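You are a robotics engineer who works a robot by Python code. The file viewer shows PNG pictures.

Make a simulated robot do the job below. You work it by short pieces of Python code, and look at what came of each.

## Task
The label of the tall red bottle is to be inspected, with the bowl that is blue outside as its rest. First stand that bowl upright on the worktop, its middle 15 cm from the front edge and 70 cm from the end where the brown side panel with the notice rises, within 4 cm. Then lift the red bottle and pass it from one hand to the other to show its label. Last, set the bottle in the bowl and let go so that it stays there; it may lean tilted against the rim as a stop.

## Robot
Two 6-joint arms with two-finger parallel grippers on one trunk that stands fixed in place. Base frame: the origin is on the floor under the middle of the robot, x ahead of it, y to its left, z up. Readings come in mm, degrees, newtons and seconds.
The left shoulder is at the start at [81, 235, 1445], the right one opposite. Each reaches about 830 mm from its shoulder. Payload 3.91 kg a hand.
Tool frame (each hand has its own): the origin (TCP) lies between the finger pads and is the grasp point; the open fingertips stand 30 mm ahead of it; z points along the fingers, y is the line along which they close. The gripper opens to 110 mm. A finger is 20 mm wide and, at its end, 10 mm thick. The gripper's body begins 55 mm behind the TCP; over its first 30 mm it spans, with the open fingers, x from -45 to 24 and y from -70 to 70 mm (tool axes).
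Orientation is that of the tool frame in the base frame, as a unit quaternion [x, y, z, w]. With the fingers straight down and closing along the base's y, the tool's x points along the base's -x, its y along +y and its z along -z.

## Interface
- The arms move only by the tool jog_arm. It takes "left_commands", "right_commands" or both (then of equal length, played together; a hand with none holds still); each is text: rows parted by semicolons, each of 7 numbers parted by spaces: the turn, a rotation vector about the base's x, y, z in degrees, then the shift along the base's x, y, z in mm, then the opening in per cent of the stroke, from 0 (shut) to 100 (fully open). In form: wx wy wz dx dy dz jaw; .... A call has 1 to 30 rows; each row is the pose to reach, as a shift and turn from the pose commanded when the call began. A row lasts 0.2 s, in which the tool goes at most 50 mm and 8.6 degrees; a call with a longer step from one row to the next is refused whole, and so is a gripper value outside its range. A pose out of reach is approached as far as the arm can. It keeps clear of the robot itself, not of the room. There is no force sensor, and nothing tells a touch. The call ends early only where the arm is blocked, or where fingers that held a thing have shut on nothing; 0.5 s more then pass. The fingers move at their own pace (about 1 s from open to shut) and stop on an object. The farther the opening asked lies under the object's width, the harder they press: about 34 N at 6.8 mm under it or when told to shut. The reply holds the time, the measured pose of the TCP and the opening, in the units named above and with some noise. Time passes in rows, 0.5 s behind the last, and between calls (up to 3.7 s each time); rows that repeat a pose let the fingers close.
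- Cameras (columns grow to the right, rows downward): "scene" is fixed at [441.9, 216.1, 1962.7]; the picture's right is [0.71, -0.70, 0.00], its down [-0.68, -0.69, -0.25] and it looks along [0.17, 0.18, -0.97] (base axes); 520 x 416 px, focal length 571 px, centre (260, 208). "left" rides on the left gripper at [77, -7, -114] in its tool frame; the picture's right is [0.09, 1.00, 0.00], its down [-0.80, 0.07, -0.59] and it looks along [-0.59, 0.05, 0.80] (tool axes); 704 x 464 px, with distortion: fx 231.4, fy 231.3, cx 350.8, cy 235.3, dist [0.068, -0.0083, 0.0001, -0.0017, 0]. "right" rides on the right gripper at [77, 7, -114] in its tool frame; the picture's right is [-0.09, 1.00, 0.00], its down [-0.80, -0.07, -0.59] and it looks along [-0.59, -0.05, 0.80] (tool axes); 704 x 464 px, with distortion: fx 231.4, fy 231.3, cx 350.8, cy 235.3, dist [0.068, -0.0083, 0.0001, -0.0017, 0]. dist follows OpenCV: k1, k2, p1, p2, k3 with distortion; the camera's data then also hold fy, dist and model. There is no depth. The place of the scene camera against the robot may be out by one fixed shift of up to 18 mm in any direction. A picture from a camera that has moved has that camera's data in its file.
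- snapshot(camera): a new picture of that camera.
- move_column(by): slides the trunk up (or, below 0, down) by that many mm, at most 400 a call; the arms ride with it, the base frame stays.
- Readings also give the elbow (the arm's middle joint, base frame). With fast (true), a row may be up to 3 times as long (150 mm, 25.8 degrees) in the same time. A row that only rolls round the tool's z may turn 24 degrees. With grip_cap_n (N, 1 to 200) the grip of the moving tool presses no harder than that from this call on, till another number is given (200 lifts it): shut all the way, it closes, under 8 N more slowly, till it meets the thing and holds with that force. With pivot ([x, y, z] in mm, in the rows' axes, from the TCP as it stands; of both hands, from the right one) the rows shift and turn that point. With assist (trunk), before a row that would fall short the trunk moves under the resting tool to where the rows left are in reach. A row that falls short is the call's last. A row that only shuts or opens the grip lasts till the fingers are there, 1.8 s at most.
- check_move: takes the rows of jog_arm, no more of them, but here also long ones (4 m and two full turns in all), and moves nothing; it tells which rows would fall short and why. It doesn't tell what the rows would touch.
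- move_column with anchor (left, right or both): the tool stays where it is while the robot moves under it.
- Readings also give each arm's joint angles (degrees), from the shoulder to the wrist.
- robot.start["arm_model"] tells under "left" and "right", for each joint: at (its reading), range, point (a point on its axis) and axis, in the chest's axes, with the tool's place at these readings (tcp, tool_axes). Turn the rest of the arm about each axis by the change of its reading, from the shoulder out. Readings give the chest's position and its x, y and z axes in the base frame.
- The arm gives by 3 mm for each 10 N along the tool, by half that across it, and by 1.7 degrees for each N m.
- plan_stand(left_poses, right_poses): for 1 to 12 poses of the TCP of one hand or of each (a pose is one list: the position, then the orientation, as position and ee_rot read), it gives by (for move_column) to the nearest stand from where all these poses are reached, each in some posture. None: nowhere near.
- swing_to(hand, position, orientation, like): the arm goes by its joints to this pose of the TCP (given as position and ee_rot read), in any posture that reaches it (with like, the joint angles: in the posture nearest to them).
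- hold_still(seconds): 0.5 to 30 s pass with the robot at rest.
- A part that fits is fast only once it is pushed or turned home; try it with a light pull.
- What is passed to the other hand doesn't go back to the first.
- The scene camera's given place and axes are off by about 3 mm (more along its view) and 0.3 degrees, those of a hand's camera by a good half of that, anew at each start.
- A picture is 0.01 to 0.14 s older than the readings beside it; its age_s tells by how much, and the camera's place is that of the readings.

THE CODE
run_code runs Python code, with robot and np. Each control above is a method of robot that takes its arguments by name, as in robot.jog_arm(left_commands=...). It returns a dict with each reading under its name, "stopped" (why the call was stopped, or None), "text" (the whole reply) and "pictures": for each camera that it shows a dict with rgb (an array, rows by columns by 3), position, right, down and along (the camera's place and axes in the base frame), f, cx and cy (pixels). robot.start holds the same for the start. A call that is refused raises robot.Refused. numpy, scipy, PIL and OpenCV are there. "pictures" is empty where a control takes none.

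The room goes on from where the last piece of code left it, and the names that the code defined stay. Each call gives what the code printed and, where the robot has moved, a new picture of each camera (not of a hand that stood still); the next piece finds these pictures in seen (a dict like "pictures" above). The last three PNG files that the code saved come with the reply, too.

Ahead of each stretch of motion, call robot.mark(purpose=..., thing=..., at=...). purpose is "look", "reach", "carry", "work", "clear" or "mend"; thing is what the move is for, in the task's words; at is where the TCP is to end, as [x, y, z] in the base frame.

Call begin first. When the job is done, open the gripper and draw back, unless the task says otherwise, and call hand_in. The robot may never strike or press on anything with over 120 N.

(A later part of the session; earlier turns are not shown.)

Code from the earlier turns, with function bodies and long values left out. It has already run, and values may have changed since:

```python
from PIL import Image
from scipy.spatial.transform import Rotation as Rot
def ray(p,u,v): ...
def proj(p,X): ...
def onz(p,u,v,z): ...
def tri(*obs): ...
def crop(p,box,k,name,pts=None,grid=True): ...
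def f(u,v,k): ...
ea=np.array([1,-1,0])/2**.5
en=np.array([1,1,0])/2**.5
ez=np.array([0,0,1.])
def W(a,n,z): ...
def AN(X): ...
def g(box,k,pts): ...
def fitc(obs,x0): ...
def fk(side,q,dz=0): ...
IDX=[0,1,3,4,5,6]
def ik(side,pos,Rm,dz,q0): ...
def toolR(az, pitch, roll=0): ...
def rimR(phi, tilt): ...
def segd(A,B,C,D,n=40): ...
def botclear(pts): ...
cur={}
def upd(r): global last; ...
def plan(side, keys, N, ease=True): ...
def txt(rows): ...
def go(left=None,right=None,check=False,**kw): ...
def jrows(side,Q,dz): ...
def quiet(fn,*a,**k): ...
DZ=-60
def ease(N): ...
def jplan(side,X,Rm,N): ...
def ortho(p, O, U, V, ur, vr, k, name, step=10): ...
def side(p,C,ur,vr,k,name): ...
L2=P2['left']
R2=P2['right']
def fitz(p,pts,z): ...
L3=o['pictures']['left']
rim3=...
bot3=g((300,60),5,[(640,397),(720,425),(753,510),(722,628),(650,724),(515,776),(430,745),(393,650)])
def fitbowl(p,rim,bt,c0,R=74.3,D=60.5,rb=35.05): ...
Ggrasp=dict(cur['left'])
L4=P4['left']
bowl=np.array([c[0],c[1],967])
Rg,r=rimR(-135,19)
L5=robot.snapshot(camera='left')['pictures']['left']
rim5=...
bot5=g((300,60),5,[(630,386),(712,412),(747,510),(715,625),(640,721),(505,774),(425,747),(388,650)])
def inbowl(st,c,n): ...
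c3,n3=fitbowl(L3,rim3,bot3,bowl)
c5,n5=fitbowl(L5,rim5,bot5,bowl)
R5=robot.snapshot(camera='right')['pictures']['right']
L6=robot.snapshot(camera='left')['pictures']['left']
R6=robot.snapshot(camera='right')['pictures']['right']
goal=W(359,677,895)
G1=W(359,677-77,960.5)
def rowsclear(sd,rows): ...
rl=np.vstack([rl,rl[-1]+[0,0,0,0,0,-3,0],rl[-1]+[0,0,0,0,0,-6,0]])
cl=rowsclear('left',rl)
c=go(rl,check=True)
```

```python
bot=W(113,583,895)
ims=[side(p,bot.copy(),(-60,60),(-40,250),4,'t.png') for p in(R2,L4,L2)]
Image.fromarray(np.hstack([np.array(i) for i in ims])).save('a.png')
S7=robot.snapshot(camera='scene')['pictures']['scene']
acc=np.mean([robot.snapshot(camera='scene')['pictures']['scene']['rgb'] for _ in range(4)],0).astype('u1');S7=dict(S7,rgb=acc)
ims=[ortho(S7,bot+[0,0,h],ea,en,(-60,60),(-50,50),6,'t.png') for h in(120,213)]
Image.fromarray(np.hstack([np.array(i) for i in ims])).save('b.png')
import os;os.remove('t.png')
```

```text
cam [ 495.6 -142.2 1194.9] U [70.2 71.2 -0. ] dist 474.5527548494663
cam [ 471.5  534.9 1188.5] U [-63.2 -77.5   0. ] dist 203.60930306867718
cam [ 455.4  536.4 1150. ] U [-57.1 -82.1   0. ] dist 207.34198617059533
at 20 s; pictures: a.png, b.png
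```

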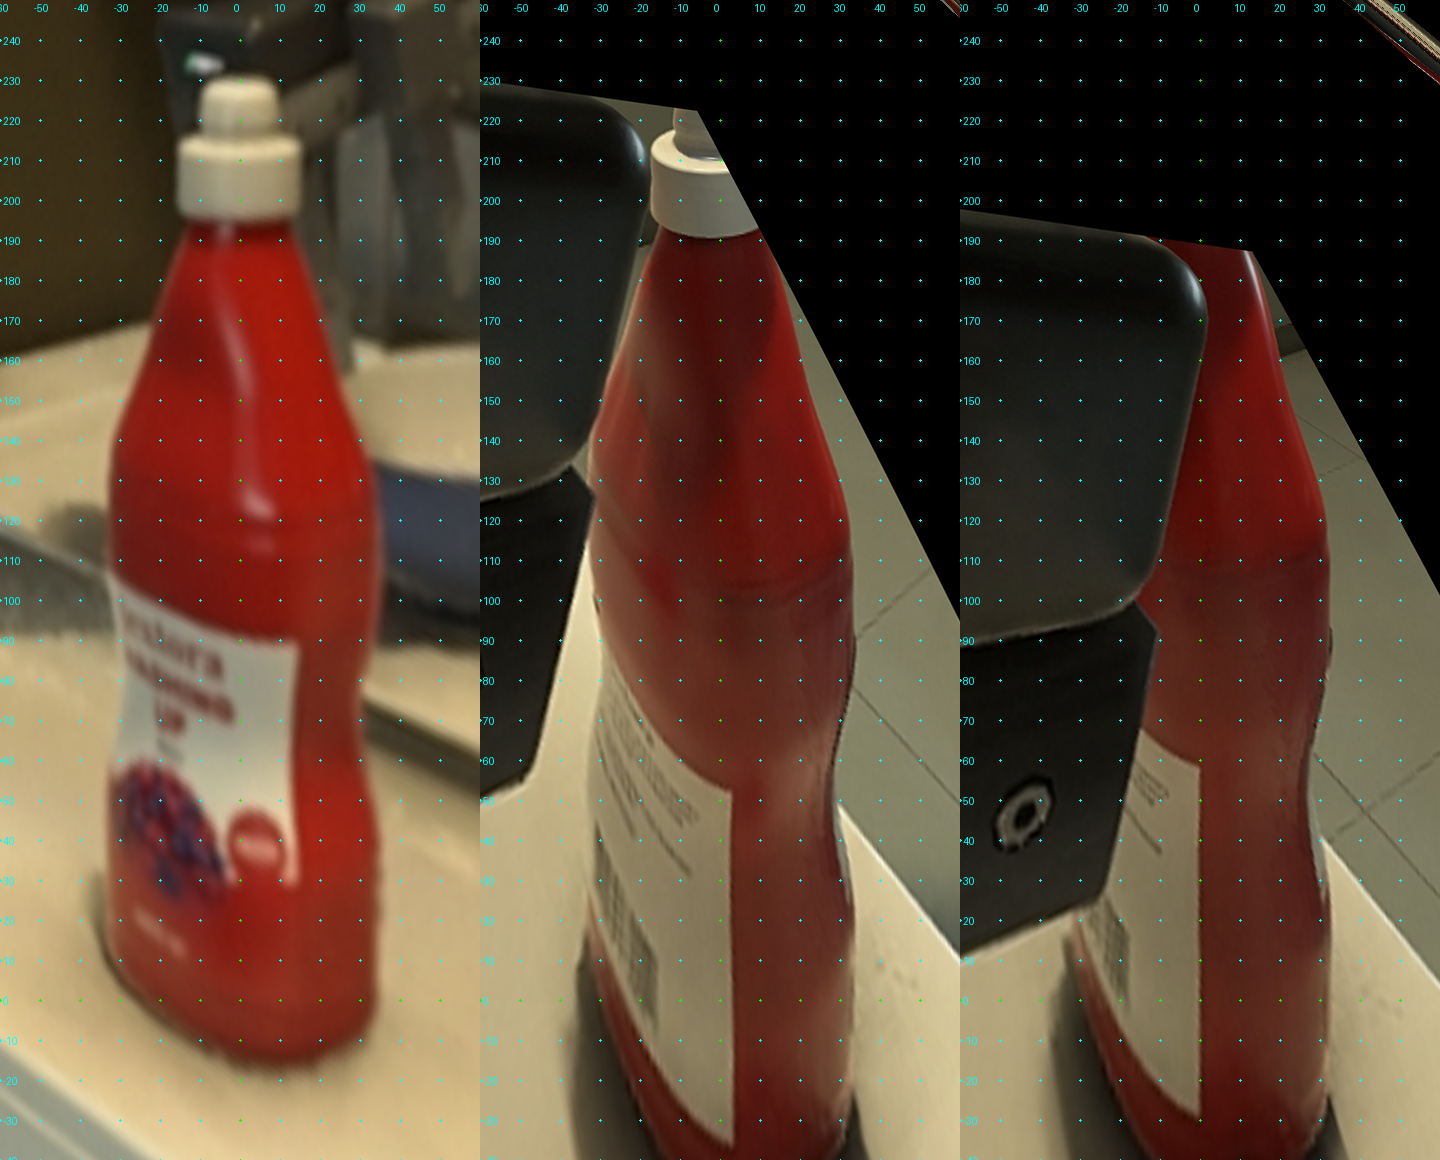

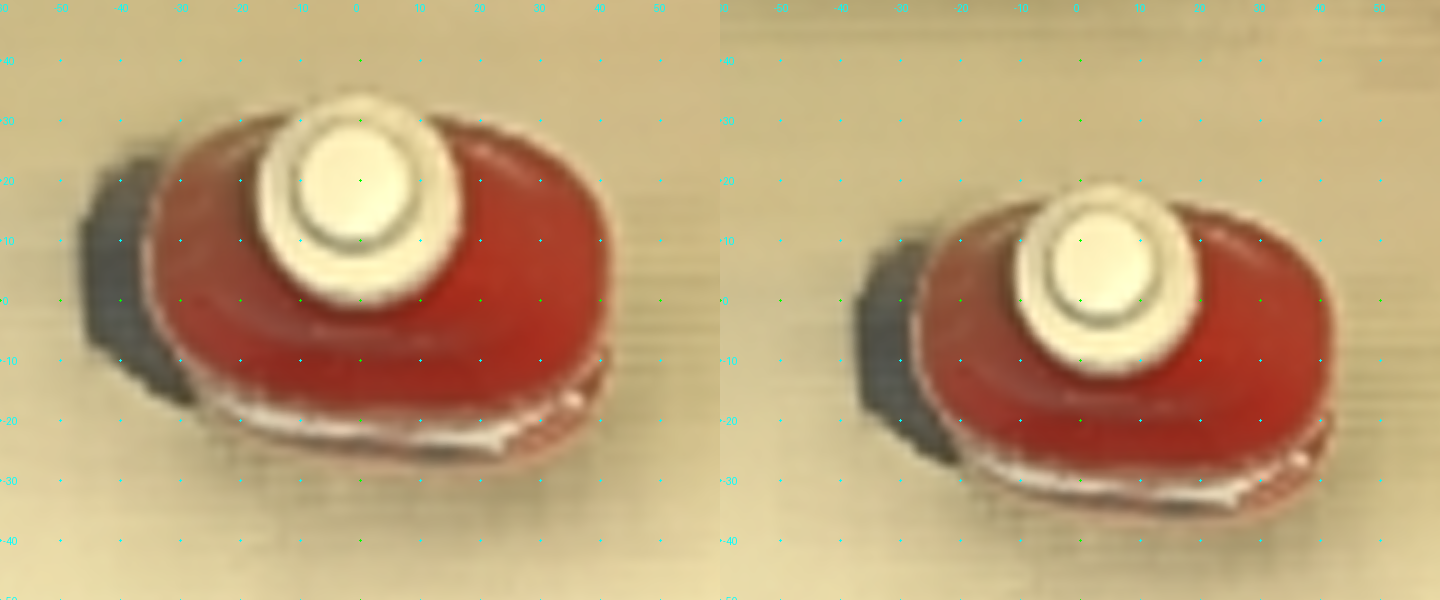

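```python
bot=W(113.5,584,895)
def box(x,y,z,n=7):
    return np.array(np.meshgrid(np.linspace(*x,n),np.linspace(*y,n),np.linspace(*z,n))).reshape(3,-1).T
def handpts(p,Rm,o):
    B=np.vstack([box((-10,10),(o/2,o/2+15),(-55,30)),box((-10,10),(-o/2-15,-o/2),(-55,30)),box((-26,26),(-72,72),(-110,-55),11),box((-47,-24),(-18,18),(-95,-55)),box((-42,42),(-42,42),(-230,-110)),box((55,100),(-28,28),(-145,-100))])
    return B@Rm.T+p
def botpts(c,az=-49):
    out=[];Rz=Rot.from_euler('z',az,degrees=True).as_matrix()
    for h in range(0,230,5):
        A=np.interp(h,[0,130,195,213,214,230],[38.5,38.5,15.5,15.5,10,10]);B=np.interp(h,[0,130,195,213,214,230],[25.5,25.5,15.5,15.5,10,10])
        t=np.linspace(0,6.28,36);out.append(np.c_[A*np.sign(np.cos(t))*abs(np.cos(t))**.8,B*np.sign(np.sin(t))*abs(np.sin(t))**.8,h+0*t]@Rz.T+c)
    return np.vstack(out)
from scipy.spatial import cKDTree
def rowpose(sd,rw): return cur[sd]['p']+rw[3:6],Rot.from_rotvec(rw[:3],degrees=True).as_matrix()@cur[sd]['R'],max(rw[6]*1.1,11)
def mind(A,B): return round(cKDTree(A).query(B)[0].min())
Rb=toolR(-49,15,180);GB=bot+[0,0,113]
preB=GB-85*Rb[:,2]+[0,0,12]
p=cur['left']['p'];zl=cur['left']['R'][:,2]
def slerp(A,B,t): return Rot.from_rotvec(t*Rot.from_matrix(B@A.T).as_rotvec()).as_matrix()@A
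R0=cur['left']['R']
rl=plan('left',[(.16,p-62*zl,R0,32),(.42,W(230,555,1160),slerp(R0,Rb,.22),100),(.64,W(85,560,1175),slerp(R0,Rb,.55),100),(.84,W(28,583,1110),slerp(R0,Rb,.85),100),(1,preB,Rb,100)],22)
rl[:,6]=np.where(np.arange(22)<9,32,100)
rl=np.vstack([[0,0,0,0,0,0,32]]*3+[rl])
print(rowsclear('left',rl))
BP=botpts(bot);RP=handpts(cur['right']['p'],cur['right']['R'],110)
print([(mind(BP,handpts(*rowpose('left',w))),mind(RP,handpts(*rowpose('left',w)))) for w in rl])
go(rl,check=True)
q,e=ik('left',GB,Rb,DZ,[0,30,0,90,70,-70,-60]);print(q,e,fk('left',q,DZ)[2][[3,5]])
```

```text
left max step 7.7 deg 50.5 mm
[(160, 0, -82), (160, 0, -82), (160, 0, -82), (162, 0, -83), (166, 0, -84), (170, 0, -87), (173, 0, -90), (177, 0, -94), (177, 0, -99), (172, 0, -107), (161, 0, -114), (148, 18, -115), (144, 19, -115), (169, 0, -115), (217, 0, -95), (236, 0, -69), (246, 0, -46), (250, 0, -32), (253, 0, -31), (254, 0, -35), (251, 0, -39), (244, 0, -43), (239, 0, -46), (235, 0, -48), (233, 0, -50)]
[(112, 80), (112, 80), (112, 80), (116, 79), (121, 77), (126, 78), (130, 78), (131, 79), (126, 73), (113, 67), (105, 92), (108, 125), (101, 160), (67, 192), (42, 231), (42, 264), (49, 288), (54, 310), (58, 327), (58, 335), (56, 338), (52, 342), (48, 345), (45, 347), (44, 349)]
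left hand would fall short: row 12, 13, 14, 15, 16 (row 12: joint 5 at its end (1 is at the shoulder); short by 42.0 mm and 4.0 degrees; another posture of the arm reaches the last pose; with assist the robot looks for a place from which the rows are in reach)
[ -2.2  36.3   0.   85.3 112.1 -52.1 -85.8] 3.8832545074228514e-10 [[  87.2  442.8 1103. ]
 [ 372.9  471.3 1057.2]]
at 20 s; pictures: scene
```

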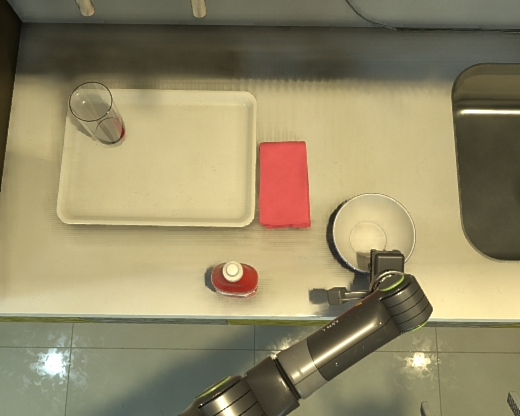

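```python
def joints(sd,rows,dz=None):
    dz=DZ if dz is None else dz
    q=cur[sd]['q'];p0,R0,_=fk(sd,q,dz)
    for rw in rows:
        q,e=ik(sd,p0+rw[3:6],Rot.from_rotvec(rw[:3],degrees=True).as_matrix()@R0,dz,q);pts=fk(sd,q,dz)[2]
        print(AN(cur[sd]['p']+rw[3:6]),q[IDX],round(e),'elbow',AN(pts[3]))
tl=lambda d:Rot.from_rotvec(d*ea,degrees=True).as_matrix()
rl=plan('left',[(.16,p-62*zl,R0,32),(.42,W(225,545,1120),tl(14)@slerp(R0,Rb,.2),100),(.64,W(85,520,1140),tl(18)@slerp(R0,Rb,.5),100),(.84,W(30,565,1080),tl(6)@slerp(R0,Rb,.82),100),(1,preB,Rb,100)],22)
rl[:,6]=np.where(np.arange(22)<14,32,100)
rl=np.vstack([[0,0,0,0,0,0,32]]*3+[rl])
joints('left',rl[2:])
print([(mind(BP,handpts(*rowpose('left',w))),mind(RP,handpts(*rowpose('left',w)))) for w in rl])
go(rl,check=True);
```

```text
left max step 9.4 deg 47.2 mm
[358.8 600.8 961.9] [ 45.2  -3.   49.3 -14.6 -81.7 -32.1] 0 elbow [ 110.2  375.8 1150.3]
[361.  598.3 967.6] [ 45.3  -3.3  50.2 -14.8 -82.8 -32.2] 0 elbow [ 111.6  374.4 1150.7]
[363.1 594.7 976.4] [ 45.3  -3.7  52.  -15.1 -84.5 -32.4] 0 elbow [ 113.   372.3 1150.6]
[364.  590.3 988. ] [ 45.1  -4.2  54.7 -15.5 -87.  -32.8] 0 elbow [ 113.6  369.6 1149.6]
[ 362.7  585.6 1002.1] [ 44.6  -4.6  58.4 -15.9 -90.1 -33.6] 0 elbow [ 113.2  366.4 1147.5]
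[ 359.   580.6 1018.7] [ 44.   -4.9  62.8 -16.3 -93.8 -34.7] 0 elbow [ 112.   363.3 1144.8]
[ 348.4  575.  1038.9] [ 42.1  -5.2  70.2 -17.1 -98.1 -36.7] 0 elbow [ 105.8  357.6 1136.6]
[ 324.6  567.8 1063.5] [  37.8   -5.4   82.6  -18.2 -102.3  -40.4] 0 elbow [  89.9  346.4 1119.4]
[ 290.5  559.6 1089. ] [  32.5   -5.    96.6  -18.3 -105.5  -44.9] 0 elbow [  67.4  334.1 1100. ]
[ 251.7  550.9 1110.4] [  27.2   -3.4  109.8  -16.1 -107.5  -48.3] 0 elbow [  39.1  325.8 1082.4]
[ 214.3  542.4 1122.5] [  22.    -0.1  120.3  -10.9 -108.5  -49.1] 0 elbow [   4.1  324.3 1067.9]
[ 170.1  529.5 1130.7] [  15.5    7.8  131.     1.3 -108.5  -44.5] 0 elbow [ -57.4  335.8 1056.7]
[ 124.7  518.1 1136.8] [   7.3   23.1  139.1   19.9 -101.2  -31.9] 0 elbow [-158.8  365.9 1068.8]
[  90.7  517.3 1139.9] [ -1.8  42.  141.1  34.8 -82.3 -19.2] 0 elbow [-268.6  395.5 1124.9]
[  71.   530.3 1134.6] [-10.2  57.  136.7  44.6 -59.4 -14.1] 0 elbow [-337.4  410.1 1195.4]
[  52.4  545.2 1116.2] [-17.8  64.8 128.1  60.  -37.9 -23. ] 0 elbow [-371.2  407.6 1241.8]
[  37.7  557.8 1094.9] [-20.7  64.5 118.5  88.1 -29.8 -49.6] 0 elbow [-378.6  398.  1243. ]
[  29.5  565.5 1078.8] [-20.4  61.5 110.9 109.4 -32.2 -70.7] 0 elbow [-375.3  389.3 1227.2]
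[  26.4  571.8 1067.4] [-19.   58.4 105.1 120.1 -36.9 -81.4] 0 elbow [-367.7  384.  1210.1]
[  26.1  578.3 1058.1] [-17.1  55.6  99.9 125.9 -41.6 -87.2] 0 elbow [-357.5  381.5 1194.2]
[  27.6  583.7 1050.7] [-15.2  53.3  95.7 128.9 -45.4 -90.4] 0 elbow [-347.4  380.7 1181.2]
[  29.7  587.5 1045.4] [-13.8  51.6  92.8 130.5 -48.1 -92.2] 0 elbow [-339.1  380.5 1171.8]
[  31.6  589.7 1042. ] [-12.8  50.5  90.9 131.3 -49.7 -93.1] 0 elbow [-333.4  380.5 1165.9]
[(112, 80), (112, 80), (112, 80), (116, 79), (121, 78), (126, 78), (130, 78), (131, 79), (124, 75), (106, 63), (86, 80), (80, 117), (82, 152), (46, 194), (18, 241), (19, 273), (18, 293), (26, 306), (37, 325), (42, 336), (43, 343), (44, 347), (44, 349), (44, 349), (44, 349)]
every row is in reach
at 20 s; pictures: scene
```

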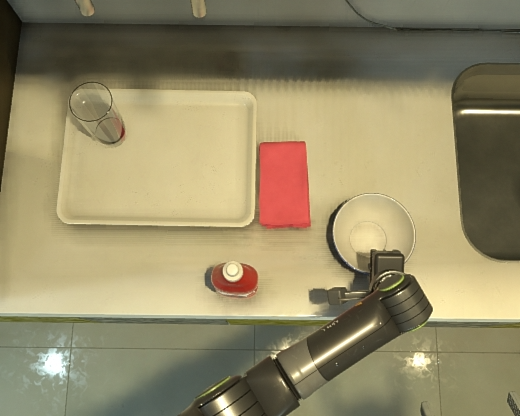

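```python
rl=plan('left',[(.16,p-62*zl,R0,32),(.41,W(225,550,1135),tl(15)@slerp(R0,Rb,.2),100),(.63,W(82,530,1166),tl(19)@slerp(R0,Rb,.48),100),(.85,W(26,568,1092),tl(6)@slerp(R0,Rb,.82),100),(1,preB,Rb,100)],24)
rl[:,6]=np.where(np.arange(24)<16,32,85)
cl=[mind(BP,handpts(*rowpose('left',w))) for w in rl];print(cl)
c=go(rl,check=True)
if 'every row' in c['text'] and min(cl)>32:
    robot.mark(purpose='clear',thing='bowl that is blue outside',at=[round(float(x)) for x in p-62*zl])
    o=quiet(go,np.array([[0,0,0,0,0,0,32.]]*2));print(o['left_opening'],o['left_position'])
    if o['left_opening']>28:
        robot.mark(purpose='reach',thing='tall red bottle',at=[round(float(x)) for x in GB])
        go(rl)
```

```text
left max step 8.4 deg 45.1 mm
[115, 120, 125, 129, 132, 129, 118, 99, 88, 92, 77, 45, 29, 35, 35, 32, 40, 43, 45, 44, 42, 40, 38, 37]
every row is in reach
at 20 s; pictures: scene
```

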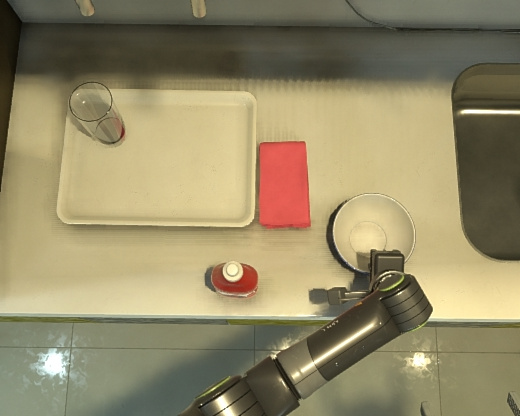

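```python
rl=plan('left',[(.16,p-62*zl,R0,32),(.41,W(225,552,1146),tl(17)@slerp(R0,Rb,.2),100),(.63,W(82,532,1178),tl(20)@slerp(R0,Rb,.48),100),(.85,W(22,568,1096),tl(6)@slerp(R0,Rb,.82),100),(1,preB,Rb,100)],25)
rl[:,6]=np.where(np.arange(25)<17,32,85)
cl=[mind(BP,handpts(*rowpose('left',w))) for w in rl];print(cl)
c=go(rl,check=True)
if 'every row' in c['text'] and min(cl)>32:
    robot.mark(purpose='clear',thing='bowl that is blue outside',at=[round(float(x)) for x in p-62*zl])
    o=quiet(go,np.array([[0,0,0,0,0,0,32.]]*2));print(o['left_opening'],o['left_position'])
    if o['left_opening']>28:
        robot.mark(purpose='reach',thing='tall red bottle',at=[round(float(x)) for x in GB])
        go(rl)
```

```text
left max step 8.2 deg 44.4 mm
[115, 120, 124, 128, 131, 130, 122, 106, 95, 96, 93, 64, 42, 41, 46, 43, 38, 46, 49, 49, 46, 43, 40, 38, 37]
every row is in reach
34.9 [678.5, 169.4, 959.8]
t: 27.3
left_position: [439.8, 395.1, 1040.7]
left_ee_rot: [0.329, 0.723, -0.253, 0.552]
left_opening: 93.2
left_joint angles: [-12.5, 50.2, 0.0, 90.7, 130.4, -50.0, -92.8]
left_elbow: [33.2, 504.7, 1162.8]
right_position: [583.9, -40.4, 1168.8]
right_ee_rot: [-0.404, 0.832, 0.165, 0.343]
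right_opening: 110.0
right_joint angles: [33.9, -6.5, 0.0, 105.0, 25.1, -100.1, -28.5]
right_elbow: [289.1, -175.8, 1105.7]
left joints allow a turn about the tool's z of: [80.0, -260.0]
trunk travel left (down, up): [-880.0, 60.0]
chest position: [4.6, 3.7, 1384.6]
chest axes: [[1.0, 0.0, -0.0031], [0.0, 1.0, -0.0019], [0.0031, 0.0019, 1.0]]
at 27 s; pictures: scene, left
```

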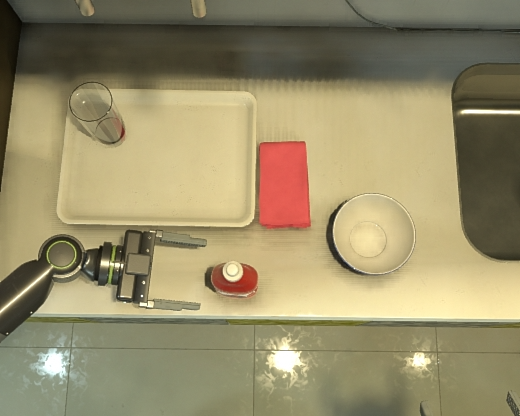

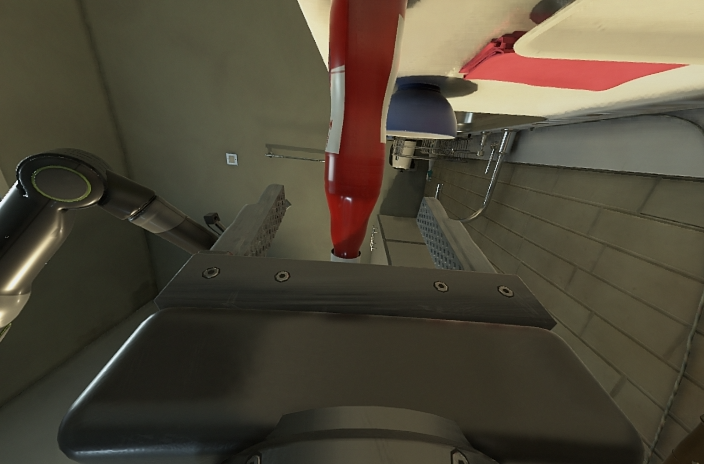

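```python
P8=dict(seen);L8=P8['left'];S8=P8['scene'];R8=robot.snapshot(camera='right')['pictures']['right']
side(L8,bot.copy(),(-60,60),(-10,230),5,'a.png')
ims=[ortho(S8,goal+[0,0,69],ea,en,(-90,90),(-90,90),4,'b.png'),ortho(R8,goal+[0,0,69],ea,en,(-90,90),(-90,90),4,'b.png')]
Image.fromarray(np.hstack([np.array(i) for i in ims])).save('b.png')
side(L8,goal.copy(),(-110,110),(-30,110),6,'c.png');
```

```text
cam [348.5 488.8 995.1] U [ -3.8 -99.9   0. ] dist 212.85975257270138
cam [348.5 488.8 995.1] U [ 18.2 -98.3   0. ] dist 466.01335470764076
at 27 s; pictures: a.png, b.png, c.png
```

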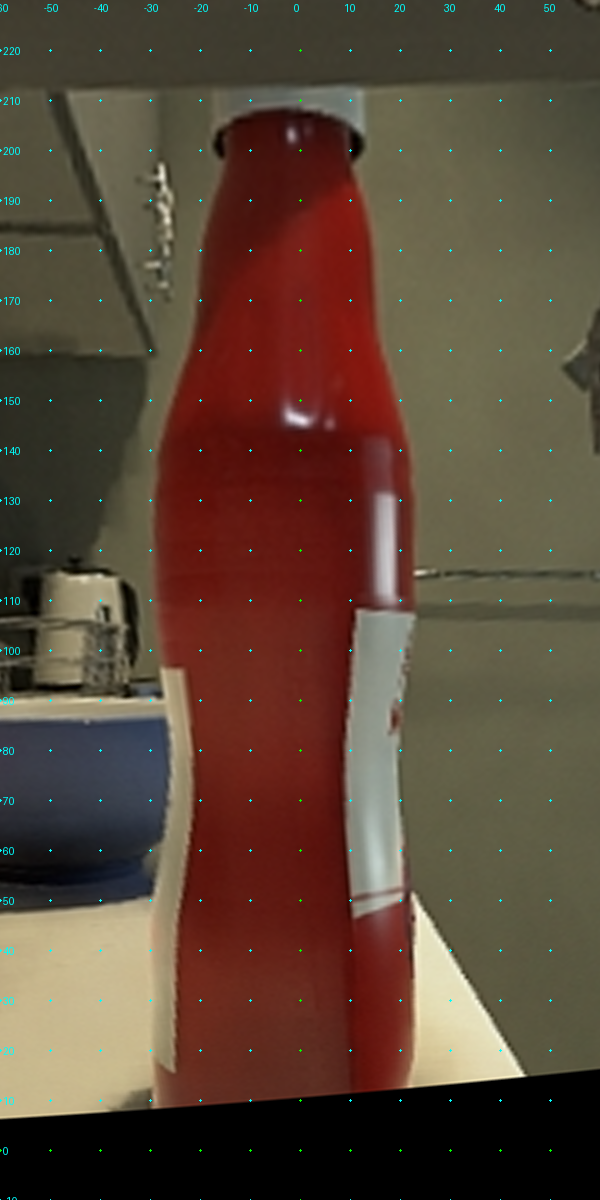

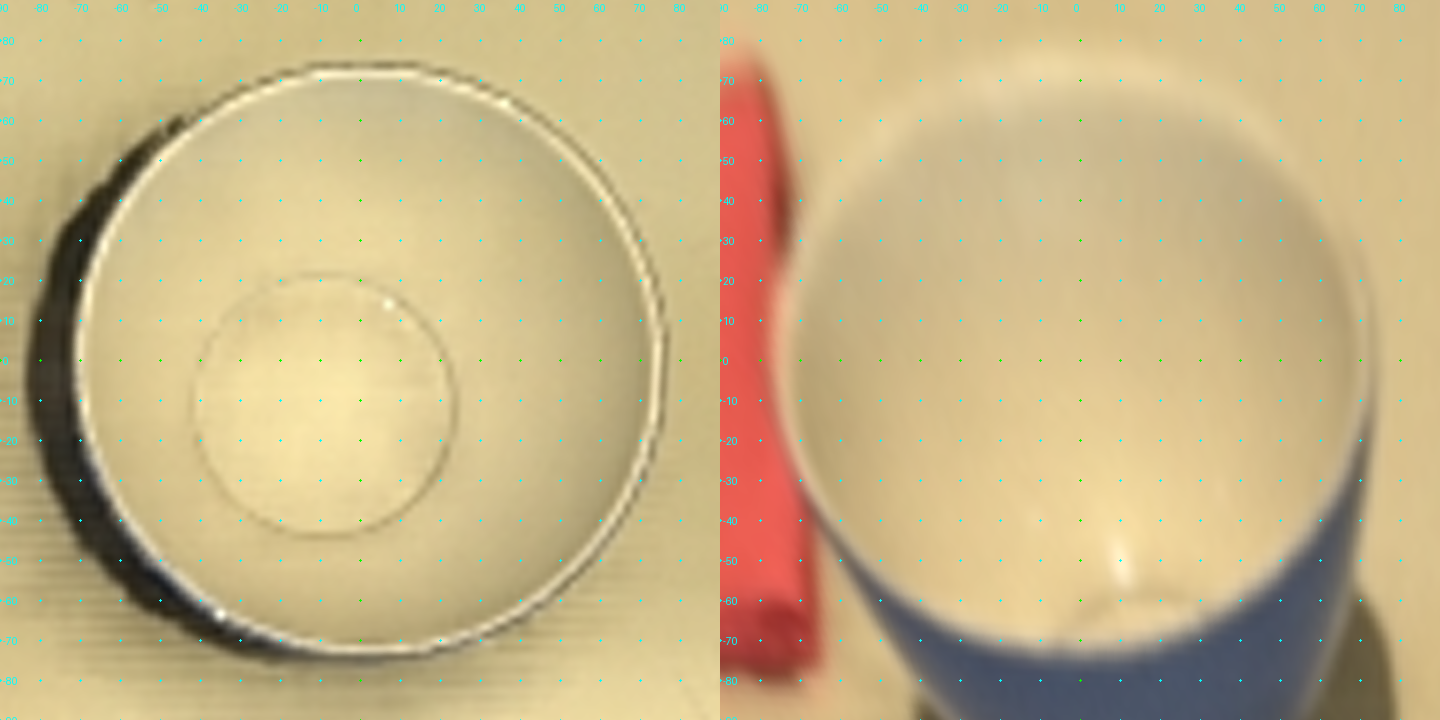

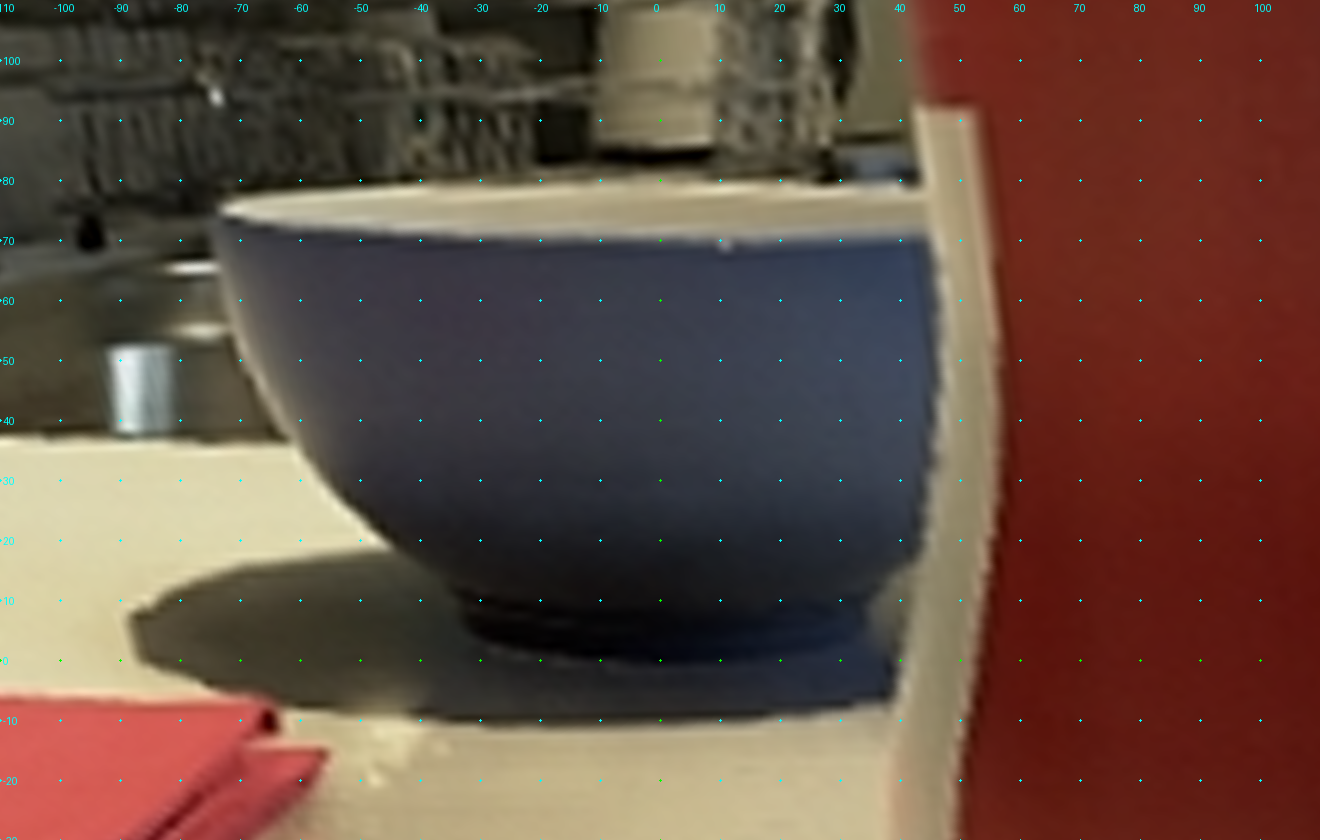

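```python
bot=W(113.5,586,895);GB=bot+[0,0,114]
robot.mark(purpose='reach',thing='tall red bottle',at=[round(float(x)) for x in GB])
rl=plan('left',[(1,GB,Rb,85)],7)
rl=np.vstack([rl]+[np.r_[rl[-1,:6],0]]*3)
go(rl);
R9=robot.snapshot(camera='right')['pictures']['right']
side(R9,bot.copy(),(-120,70),(-40,250),4,'a.png');
```

```text
left max step 0.1 deg 17.2 mm
t: 31.2
left_position: [492.5, 334.7, 1008.3]
left_ee_rot: [0.331, 0.722, -0.248, 0.555]
left_opening: 49.3
left_joint angles: [-2.9, 36.9, 0.0, 86.8, 111.9, -51.2, -85.5]
left_elbow: [82.1, 447.8, 1102.4]
right_position: [583.4, -40.2, 1169.1]
right_ee_rot: [-0.404, 0.831, 0.166, 0.344]
right_opening: 110.0
right_joint angles: [33.8, -6.6, 0.0, 105.0, 25.0, -100.2, -28.5]
right_elbow: [286.3, -178.1, 1104.0]
left joints allow a turn about the tool's z of: [80.0, -250.0]
trunk travel left (down, up): [-880.0, 60.0]
chest position: [4.2, 3.4, 1384.7]
chest axes: [[1.0, 0.0002, -0.0028], [-0.0002, 1.0, -0.0017], [0.0028, 0.0017, 1.0]]
cam [ 494.7 -141.2 1194.8] U [70.7 70.7 -0. ] dist 475.30796064374897
at 31 s; pictures: scene, left, a.png
```

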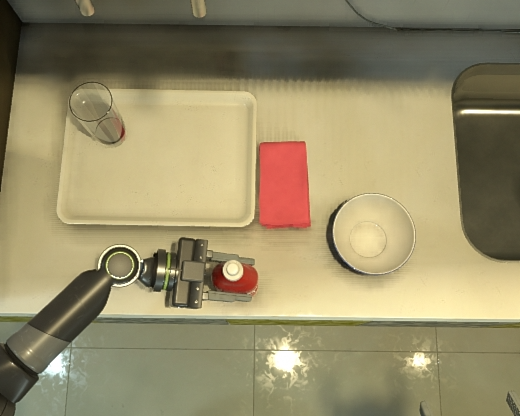

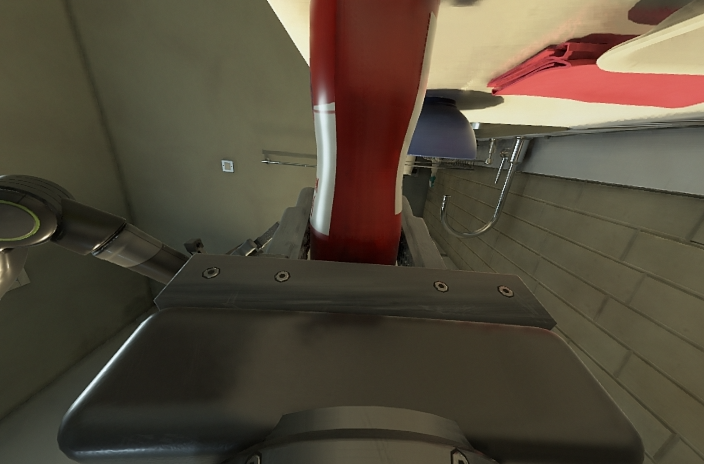

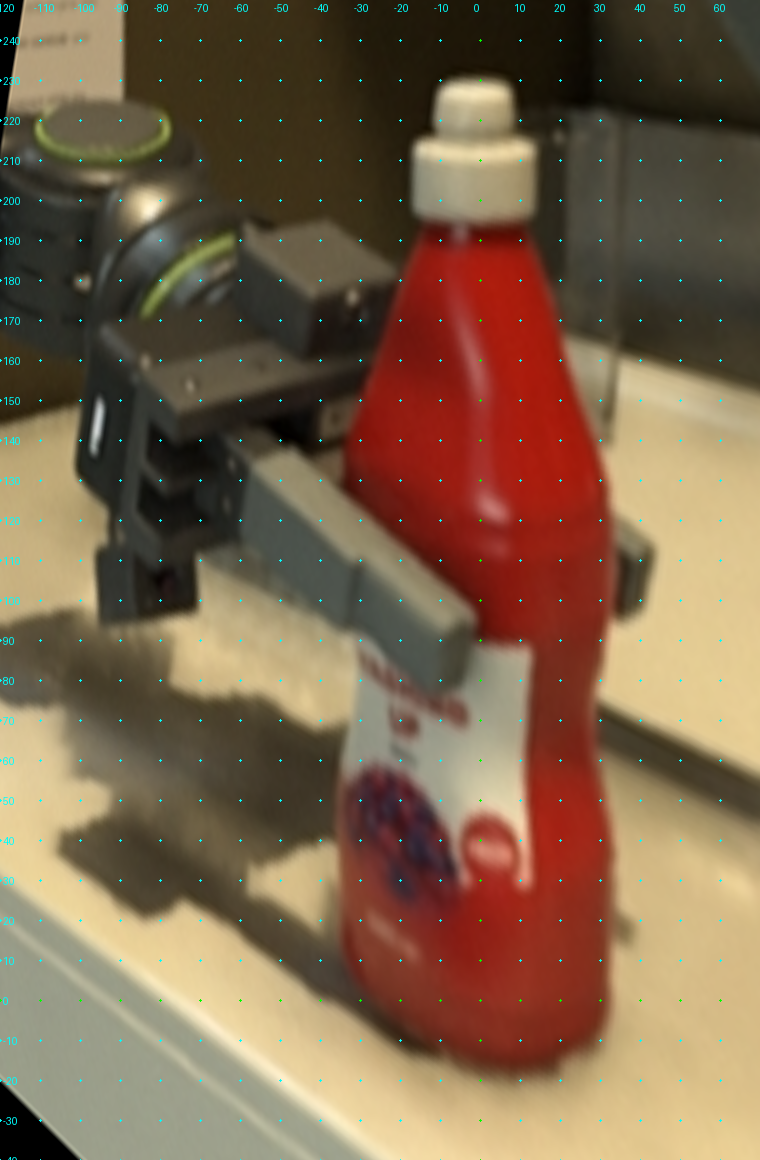

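```python
GL=dict(cur['left']);bot=W(112.5,585,895)
bc=W(358.5,676.5,0)
def j2lim(j1): return np.interp(j1,[0,20,30,40,50,60,70,80,90,100],[-6,-12,-15,-18,-20,-22,-23,-22,-20,-18])
offR=cur['right']['p']-fk('right',cur['right']['q'],DZ)[0];print(offR)
def tst(cap,az,pitch,dz):
    Rm=toolR(az,pitch,180);q,e=ik('right',cap-10*Rm[:,2]-offR,Rm,dz,[60,-15,0,50,40,-30,-40]);return q[IDX],round(float(e),1),round(float(q[1]-j2lim(q[0])),1)
for dz in(-60,-120,-160,-200):
    for az,pitch in[(48,25),(52,15),(52,25),(58,15),(58,25)]:
        print('place',dz,az,pitch,*tst(bc+[0,0,1106],az,pitch,dz),'| back',*tst(bc+[0,0,1106]-70*toolR(az,pitch)[:,2],az,pitch,dz)[1:])
for cap in([660,110,1240],[660,110,1290],[690,120,1240],[690,120,1290],[700,160,1290],[732,225,1240],[732,225,1290]):
    for az in(52,58): print('hand',cap,AN(np.array(cap)),az,*tst(np.array(cap,float),az,18,-60))
```

```text
[ 3.6  1.  -2.2]
place -60 48 25 [ 65.6 -20.8  20.9  37.4 -23.6 -43.6] 0.0 1.7 | back 1.0 -3.9
place -60 52 15 [ 68.4 -19.1   9.   92.4 -20.6 -97.6] 0.0 3.7 | back 0.0 -2.1
place -60 52 25 [ 69.7 -19.4  13.3  53.4 -24.  -58.9] 0.0 3.6 | back 0.0 -1.5
place -60 58 15 [ 69.8 -17.7   7.   92.7 -26.9 -98.9] 7.2 5.3 | back 0.0 2.0
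place -60 58 25 [ 73.2 -17.9   7.   67.5 -27.7 -73.8] 6.0 4.8 | back 0.0 2.4
place -120 48 25 [ 63.4 -21.3  36.6  23.8 -35.8 -29.6] 0.0 1.0 | back 1.4 -3.1
place -120 52 15 [ 60.5 -20.1  35.4  46.8 -28.8 -53. ] 0.0 2.0 | back 0.0 -2.2
place -120 52 25 [ 65.  -19.9  33.8  32.1 -36.8 -37.4] 0.0 2.6 | back 0.0 -0.8
place -120 58 15 [ 64.3 -17.8  28.7  61.1 -32.4 -66. ] 0.0 4.6 | back 0.0 2.1
place -120 58 25 [ 68.7 -17.8  27.2  45.1 -38.2 -49.8] 0.0 5.1 | back 0.0 3.2
place -160 48 25 [ 64.9 -21.2  41.9  20.9 -41.6 -24.9] 0.0 1.3 | back 0.0 -2.3
place -160 52 15 [ 61.2 -20.2  42.1  38.5 -33.9 -43. ] 0.0 1.9 | back 0.0 -1.6
place -160 52 25 [ 66.3 -19.8  39.5  28.3 -42.4 -31.7] 0.0 2.8 | back 0.0 0.4
place -160 58 15 [ 64.2 -17.9  36.8  51.4 -36.9 -54.2] 0.0 4.5 | back 0.0 2.8
place -160 58 25 [ 69.2 -17.7  34.2  39.7 -43.7 -42.2] 0.0 5.3 | back 0.0 4.3
place -200 48 25 [ 67.6 -20.8  45.2  19.6 -46.5 -21.2] 0.0 2.0 | back 0.0 -0.6
place -200 52 15 [ 63.2 -20.   46.5  33.9 -38.5 -36.1] 0.0 2.3 | back 0.0 -0.4
place -200 52 25 [ 68.8 -19.3  43.   26.6 -47.1 -27.4] 0.0 3.6 | back 0.0 2.1
place -200 58 15 [ 65.8 -17.6  41.8  46.  -40.8 -46.3] 0.0 5.0 | back 0.0 4.0
place -200 58 25 [ 71.3 -17.2  38.2  37.1 -48.1 -36.9] 0.0 5.7 | back 0.0 5.9
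hand [660, 110, 1240] [ 388.9  544.5 1240. ] 52 [ 42.1 -18.2  86.7  27.4 -66.  -32.8] 0.0 0.2
hand [660, 110, 1240] [ 388.9  544.5 1240. ] 58 [ 44.  -15.   83.7  35.7 -67.8 -36.7] 0.0 3.8
hand [660, 110, 1290] [ 388.9  544.5 1290. ] 52 [ 47.6 -17.   88.7  26.5 -70.8 -26.7] 0.0 2.5
hand [660, 110, 1290] [ 388.9  544.5 1290. ] 58 [ 49.3 -13.8  85.8  35.  -71.9 -30.4] 0.0 6.0
hand [690, 120, 1240] [ 403.1  572.8 1240. ] 52 [ 47.1 -16.   77.7  30.  -60.9 -33. ] 0.0 3.4
hand [690, 120, 1240] [ 403.1  572.8 1240. ] 58 [ 49.1 -13.2  74.4  38.6 -62.7 -38.1] 0.0 6.6
hand [690, 120, 1290] [ 403.1  572.8 1290. ] 52 [ 52.2 -14.9  79.8  29.  -65.4 -27.2] 0.0 5.6
hand [690, 120, 1290] [ 403.1  572.8 1290. ] 58 [ 53.9 -12.1  76.6  37.7 -66.7 -32.1] 0.0 8.7
hand [700, 160, 1290] [ 381.8  608.1 1290. ] 52 [ 56.  -17.7  71.8  26.7 -60.  -27.1] 0.0 3.5
hand [700, 160, 1290] [ 381.8  608.1 1290. ] 58 [ 57.8 -15.1  68.5  35.7 -61.4 -32.8] 0.0 6.5
hand [732, 225, 1240] [ 358.5  676.7 1240. ] 52 [ 64.3 -19.9  45.3  31.5 -40.5 -33.7] 0.0 2.6
hand [732, 225, 1240] [ 358.5  676.7 1240. ] 58 [ 67.  -17.6  40.5  43.2 -42.5 -43.8] 0.0 5.1
hand [732, 225, 1290] [ 358.5  676.7 1290. ] 52 [ 68.2 -19.1  48.4  29.1 -45.5 -27.7] 0.0 3.7
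hand [732, 225, 1290] [ 358.5  676.7 1290. ] 58 [ 70.5 -16.8  44.   40.2 -46.9 -37. ] 0.0 6.1
at 31 s; pictures: none, as the robot has not moved
```

```python
capH=np.array([695,125,1228.]);RH=toolR(56,22,180);RLH=toolR(-35,15,180)
LH=capH-[0,0,205-113.5]
preR=capH-78*RH[:,2]+[3,-2,0]
print(tst(preR+10*RH[:,2],56,22,-60),tst(capH,56,22,-60))
p=cur['left']['p'];R0=cur['left']['R']
rl=plan('left',[(.25,p+[0,0,50],R0,0),(.55,p+.36*(LH-p)*[1,1,0]+[0,0,112],slerp(R0,RLH,.35),0),(1,LH,RLH,0)],20)
rr=jplan('right',preR,RH,20);rr[:,6]=60
# clearance of bottle and left hand to the right hand and to the bowl
t=np.linspace(0,6.28,60);RIM=bc+np.c_[76*np.cos(t),76*np.sin(t),968+0*t]
BPl=(botpts(bot)-p)@R0
out=[]
for a,b in zip(rl,rr):
    pl,Rl,_=rowpose('left',a);A=np.vstack([handpts(pl,Rl,50),BPl@Rl.T+pl]);out.append((mind(A,handpts(*rowpose('right',b))),mind(A,RIM)))
print(out)
print('at handover, hands apart',mind(handpts(LH,RLH,50),handpts(capH-10*RH[:,2],RH,66)))
c=go(rl,rr,check=True)
if 'every row' in c['text'] and np.min(out)>25:
    robot.mark(purpose='carry',thing='tall red bottle',at=[round(float(x)) for x in LH])
    go(rl,rr)
```

```text
(array([ 45.5, -10.5,  88. ,  35.1, -74.5, -31. ]), 0.0, 8.6) (array([ 50.2, -14.2,  72.4,  33.3, -63.5, -35.4]), 0.0, 5.8)
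left max step 1.5 deg 34.3 mm
right [ 45.5 -10.5   0.   88.   35.1 -74.5 -31. ] 0.0
right max step 1.6 deg 10.7 mm
[(316, 149), (313, 149), (309, 149), (303, 149), (298, 149), (291, 149), (280, 144), (256, 127), (223, 103), (188, 81), (160, 65), (136, 54), (113, 50), (90, 50), (69, 52), (54, 54), (45, 54), (40, 55), (39, 55), (40, 55)]
at handover, hands apart 13
every row is in reach
t: 36.4
left_position: [696.8, 123.0, 1136.4]
left_ee_rot: [0.236, 0.757, -0.186, 0.58]
left_opening: 49.3
left_joint angles: [28.3, 6.1, 0.0, 87.0, 45.4, -47.8, -34.9]
left_elbow: [272.5, 260.6, 1089.3]
right_position: [656.3, 62.3, 1257.6]
right_ee_rot: [-0.389, 0.733, 0.264, 0.492]
right_opening: 66.7
right_joint angles: [45.3, -10.5, 0.0, 88.9, 35.2, -75.1, -30.6]
right_elbow: [332.8, -141.1, 1149.8]
left joints allow a turn about the tool's z of: [130.0, -200.0]
right joints allow a turn about the tool's z of: [200.0, -140.0]
trunk travel left (down, up): [-880.0, 60.0]
chest position: [6.6, 1.2, 1383.6]
chest axes: [[1.0, 0.0, -0.0053], [0.0, 1.0, -0.0008], [0.0053, 0.0008, 1.0]]
at 36 s; pictures: scene, right, left
```

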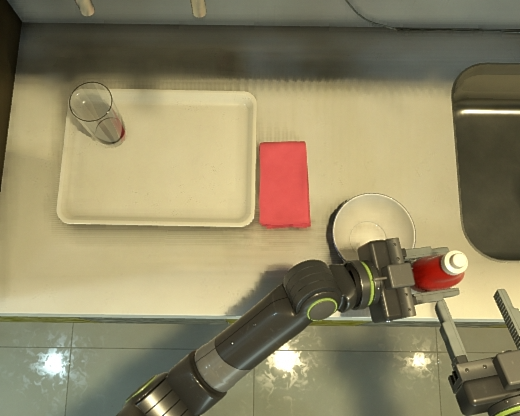

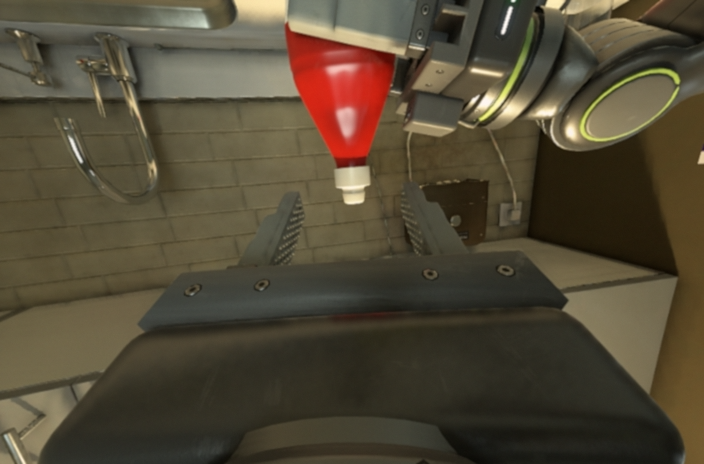

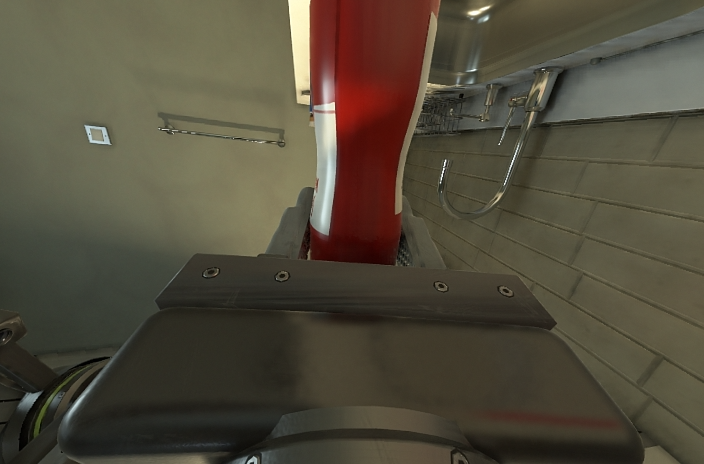

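```python
P10=dict(seen);R10=P10['right']
capT=(bot+[0,0,205]-GL['p'])@GL['R']
cap=cur['left']['p']+cur['left']['R']@capT;print(cap,'axis',100*cur['left']['R']@GL['R'].T@ez)
side(R10,cap.copy(),(-110,70),(-110,50),6,'a.png')
ortho(P10['scene'],cap+[0,0,8],ea,en,(-120,80),(-140,60),5,'b.png')
rr=plan('right',[(1,cap-10*RH[:,2],RH,60)],6);go(right=rr,check=True)
for o_ in(66,55,31): print(mind(handpts(cur['left']['p'],cur['left']['R'],50),handpts(cap-10*RH[:,2],RH,o_)))
```

```text
[ 698.3  124.1 1228.1] axis [  0.7   1.6 100. ]
cam [ 577.3  -46.9 1227.5] U [98.6 16.9  0. ] dist 209.43357460181238
right max step 0.1 deg 15.6 mm
every row is in reach
14
15
19
at 36 s; pictures: scene, a.png, b.png
```

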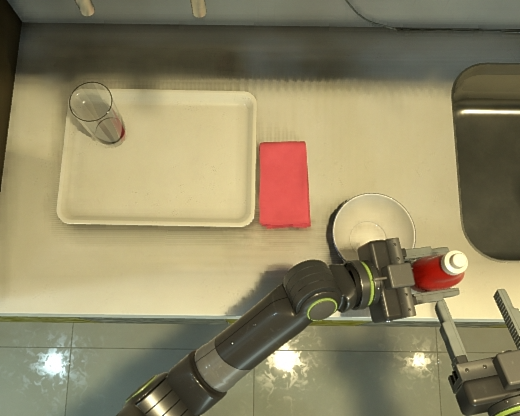

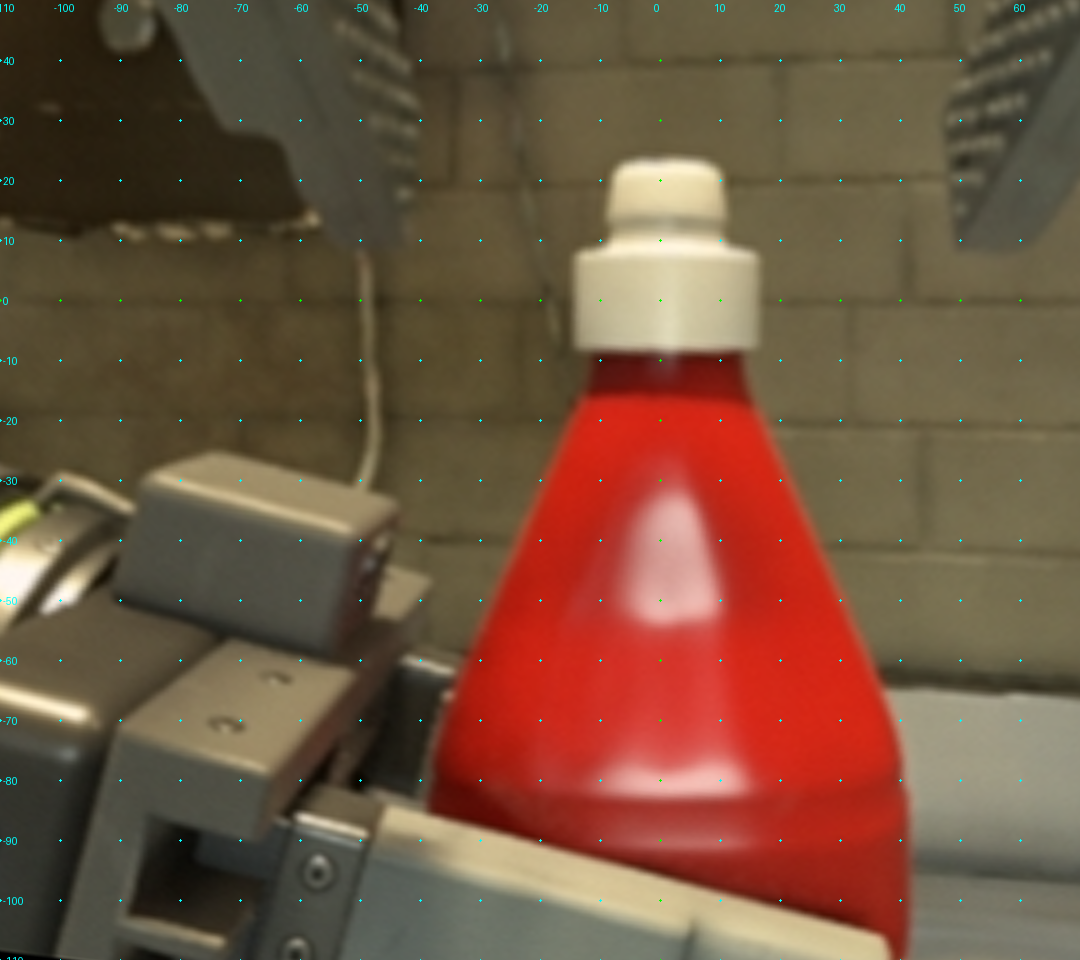

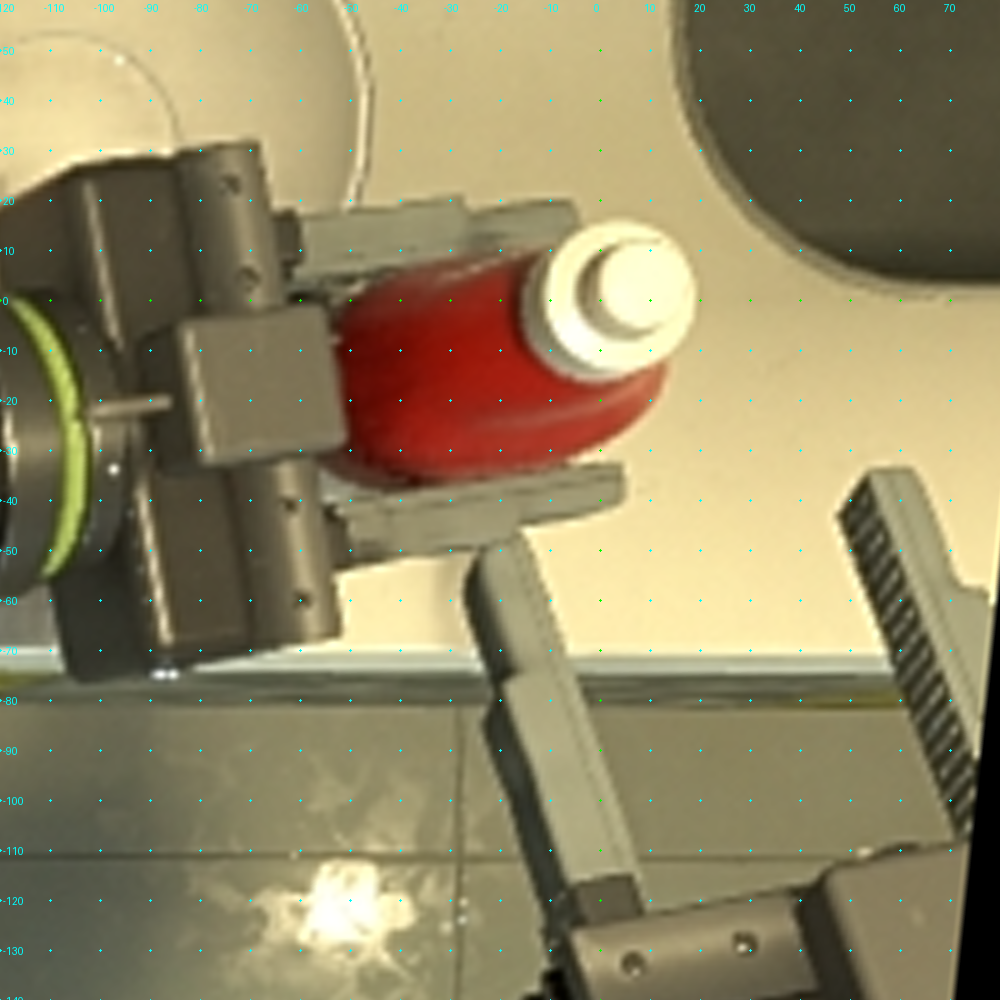

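```python
cap=cap+1.0*ea-1.0*en
GR=cap-9*RH[:,2]
robot.mark(purpose='reach',thing='tall red bottle',at=[round(float(x)) for x in GR])
# the commanded pose lies between the aim and the reading
cur['right']['p']=(cur['right']['p']+preR)/2
rr=plan('right',[(1,GR,RH,60)],7)
rr=np.vstack([rr]+[np.r_[rr[-1,:6],0]]*3)
print(GR);go(right=rr);
R11=robot.snapshot(camera='right')['pictures']['right'];S11=robot.snapshot(camera='scene')['pictures']['scene']
side(R11,cap.copy(),(-70,70),(-80,50),6,'a.png')
ortho(S11,cap+[0,0,8],ea,en,(-100,70),(-100,50),5,'b.png');
```

```text
right max step 0.1 deg 13.6 mm
[ 693.6  115.7 1231.5]
t: 40.3
left_position: [697.3, 123.0, 1136.6]
left_ee_rot: [0.237, 0.758, -0.187, 0.578]
left_opening: 49.3
left_joint angles: [28.4, 6.0, 0.0, 87.1, 45.3, -47.9, -34.7]
left_elbow: [268.2, 259.3, 1086.6]
right_position: [692.8, 115.5, 1230.7]
right_ee_rot: [-0.388, 0.733, 0.261, 0.494]
right_opening: 30.0
right_joint angles: [50.3, -14.1, 0.0, 72.6, 33.1, -63.4, -35.3]
right_elbow: [341.4, -117.0, 1170.8]
right joints allow a turn about the tool's z of: [200.0, -130.0]
trunk travel left (down, up): [-880.0, 60.0]
chest position: [6.9, 1.5, 1383.6]
chest axes: [[1.0, 0.0, -0.0056], [0.0, 1.0, -0.0011], [0.0056, 0.0011, 1.0]]
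cam [ 612.3    8.5 1201.4] U [99.  13.9  0. ] dist 142.90188972841193
at 40 s; pictures: scene, right, a.png, b.png
```

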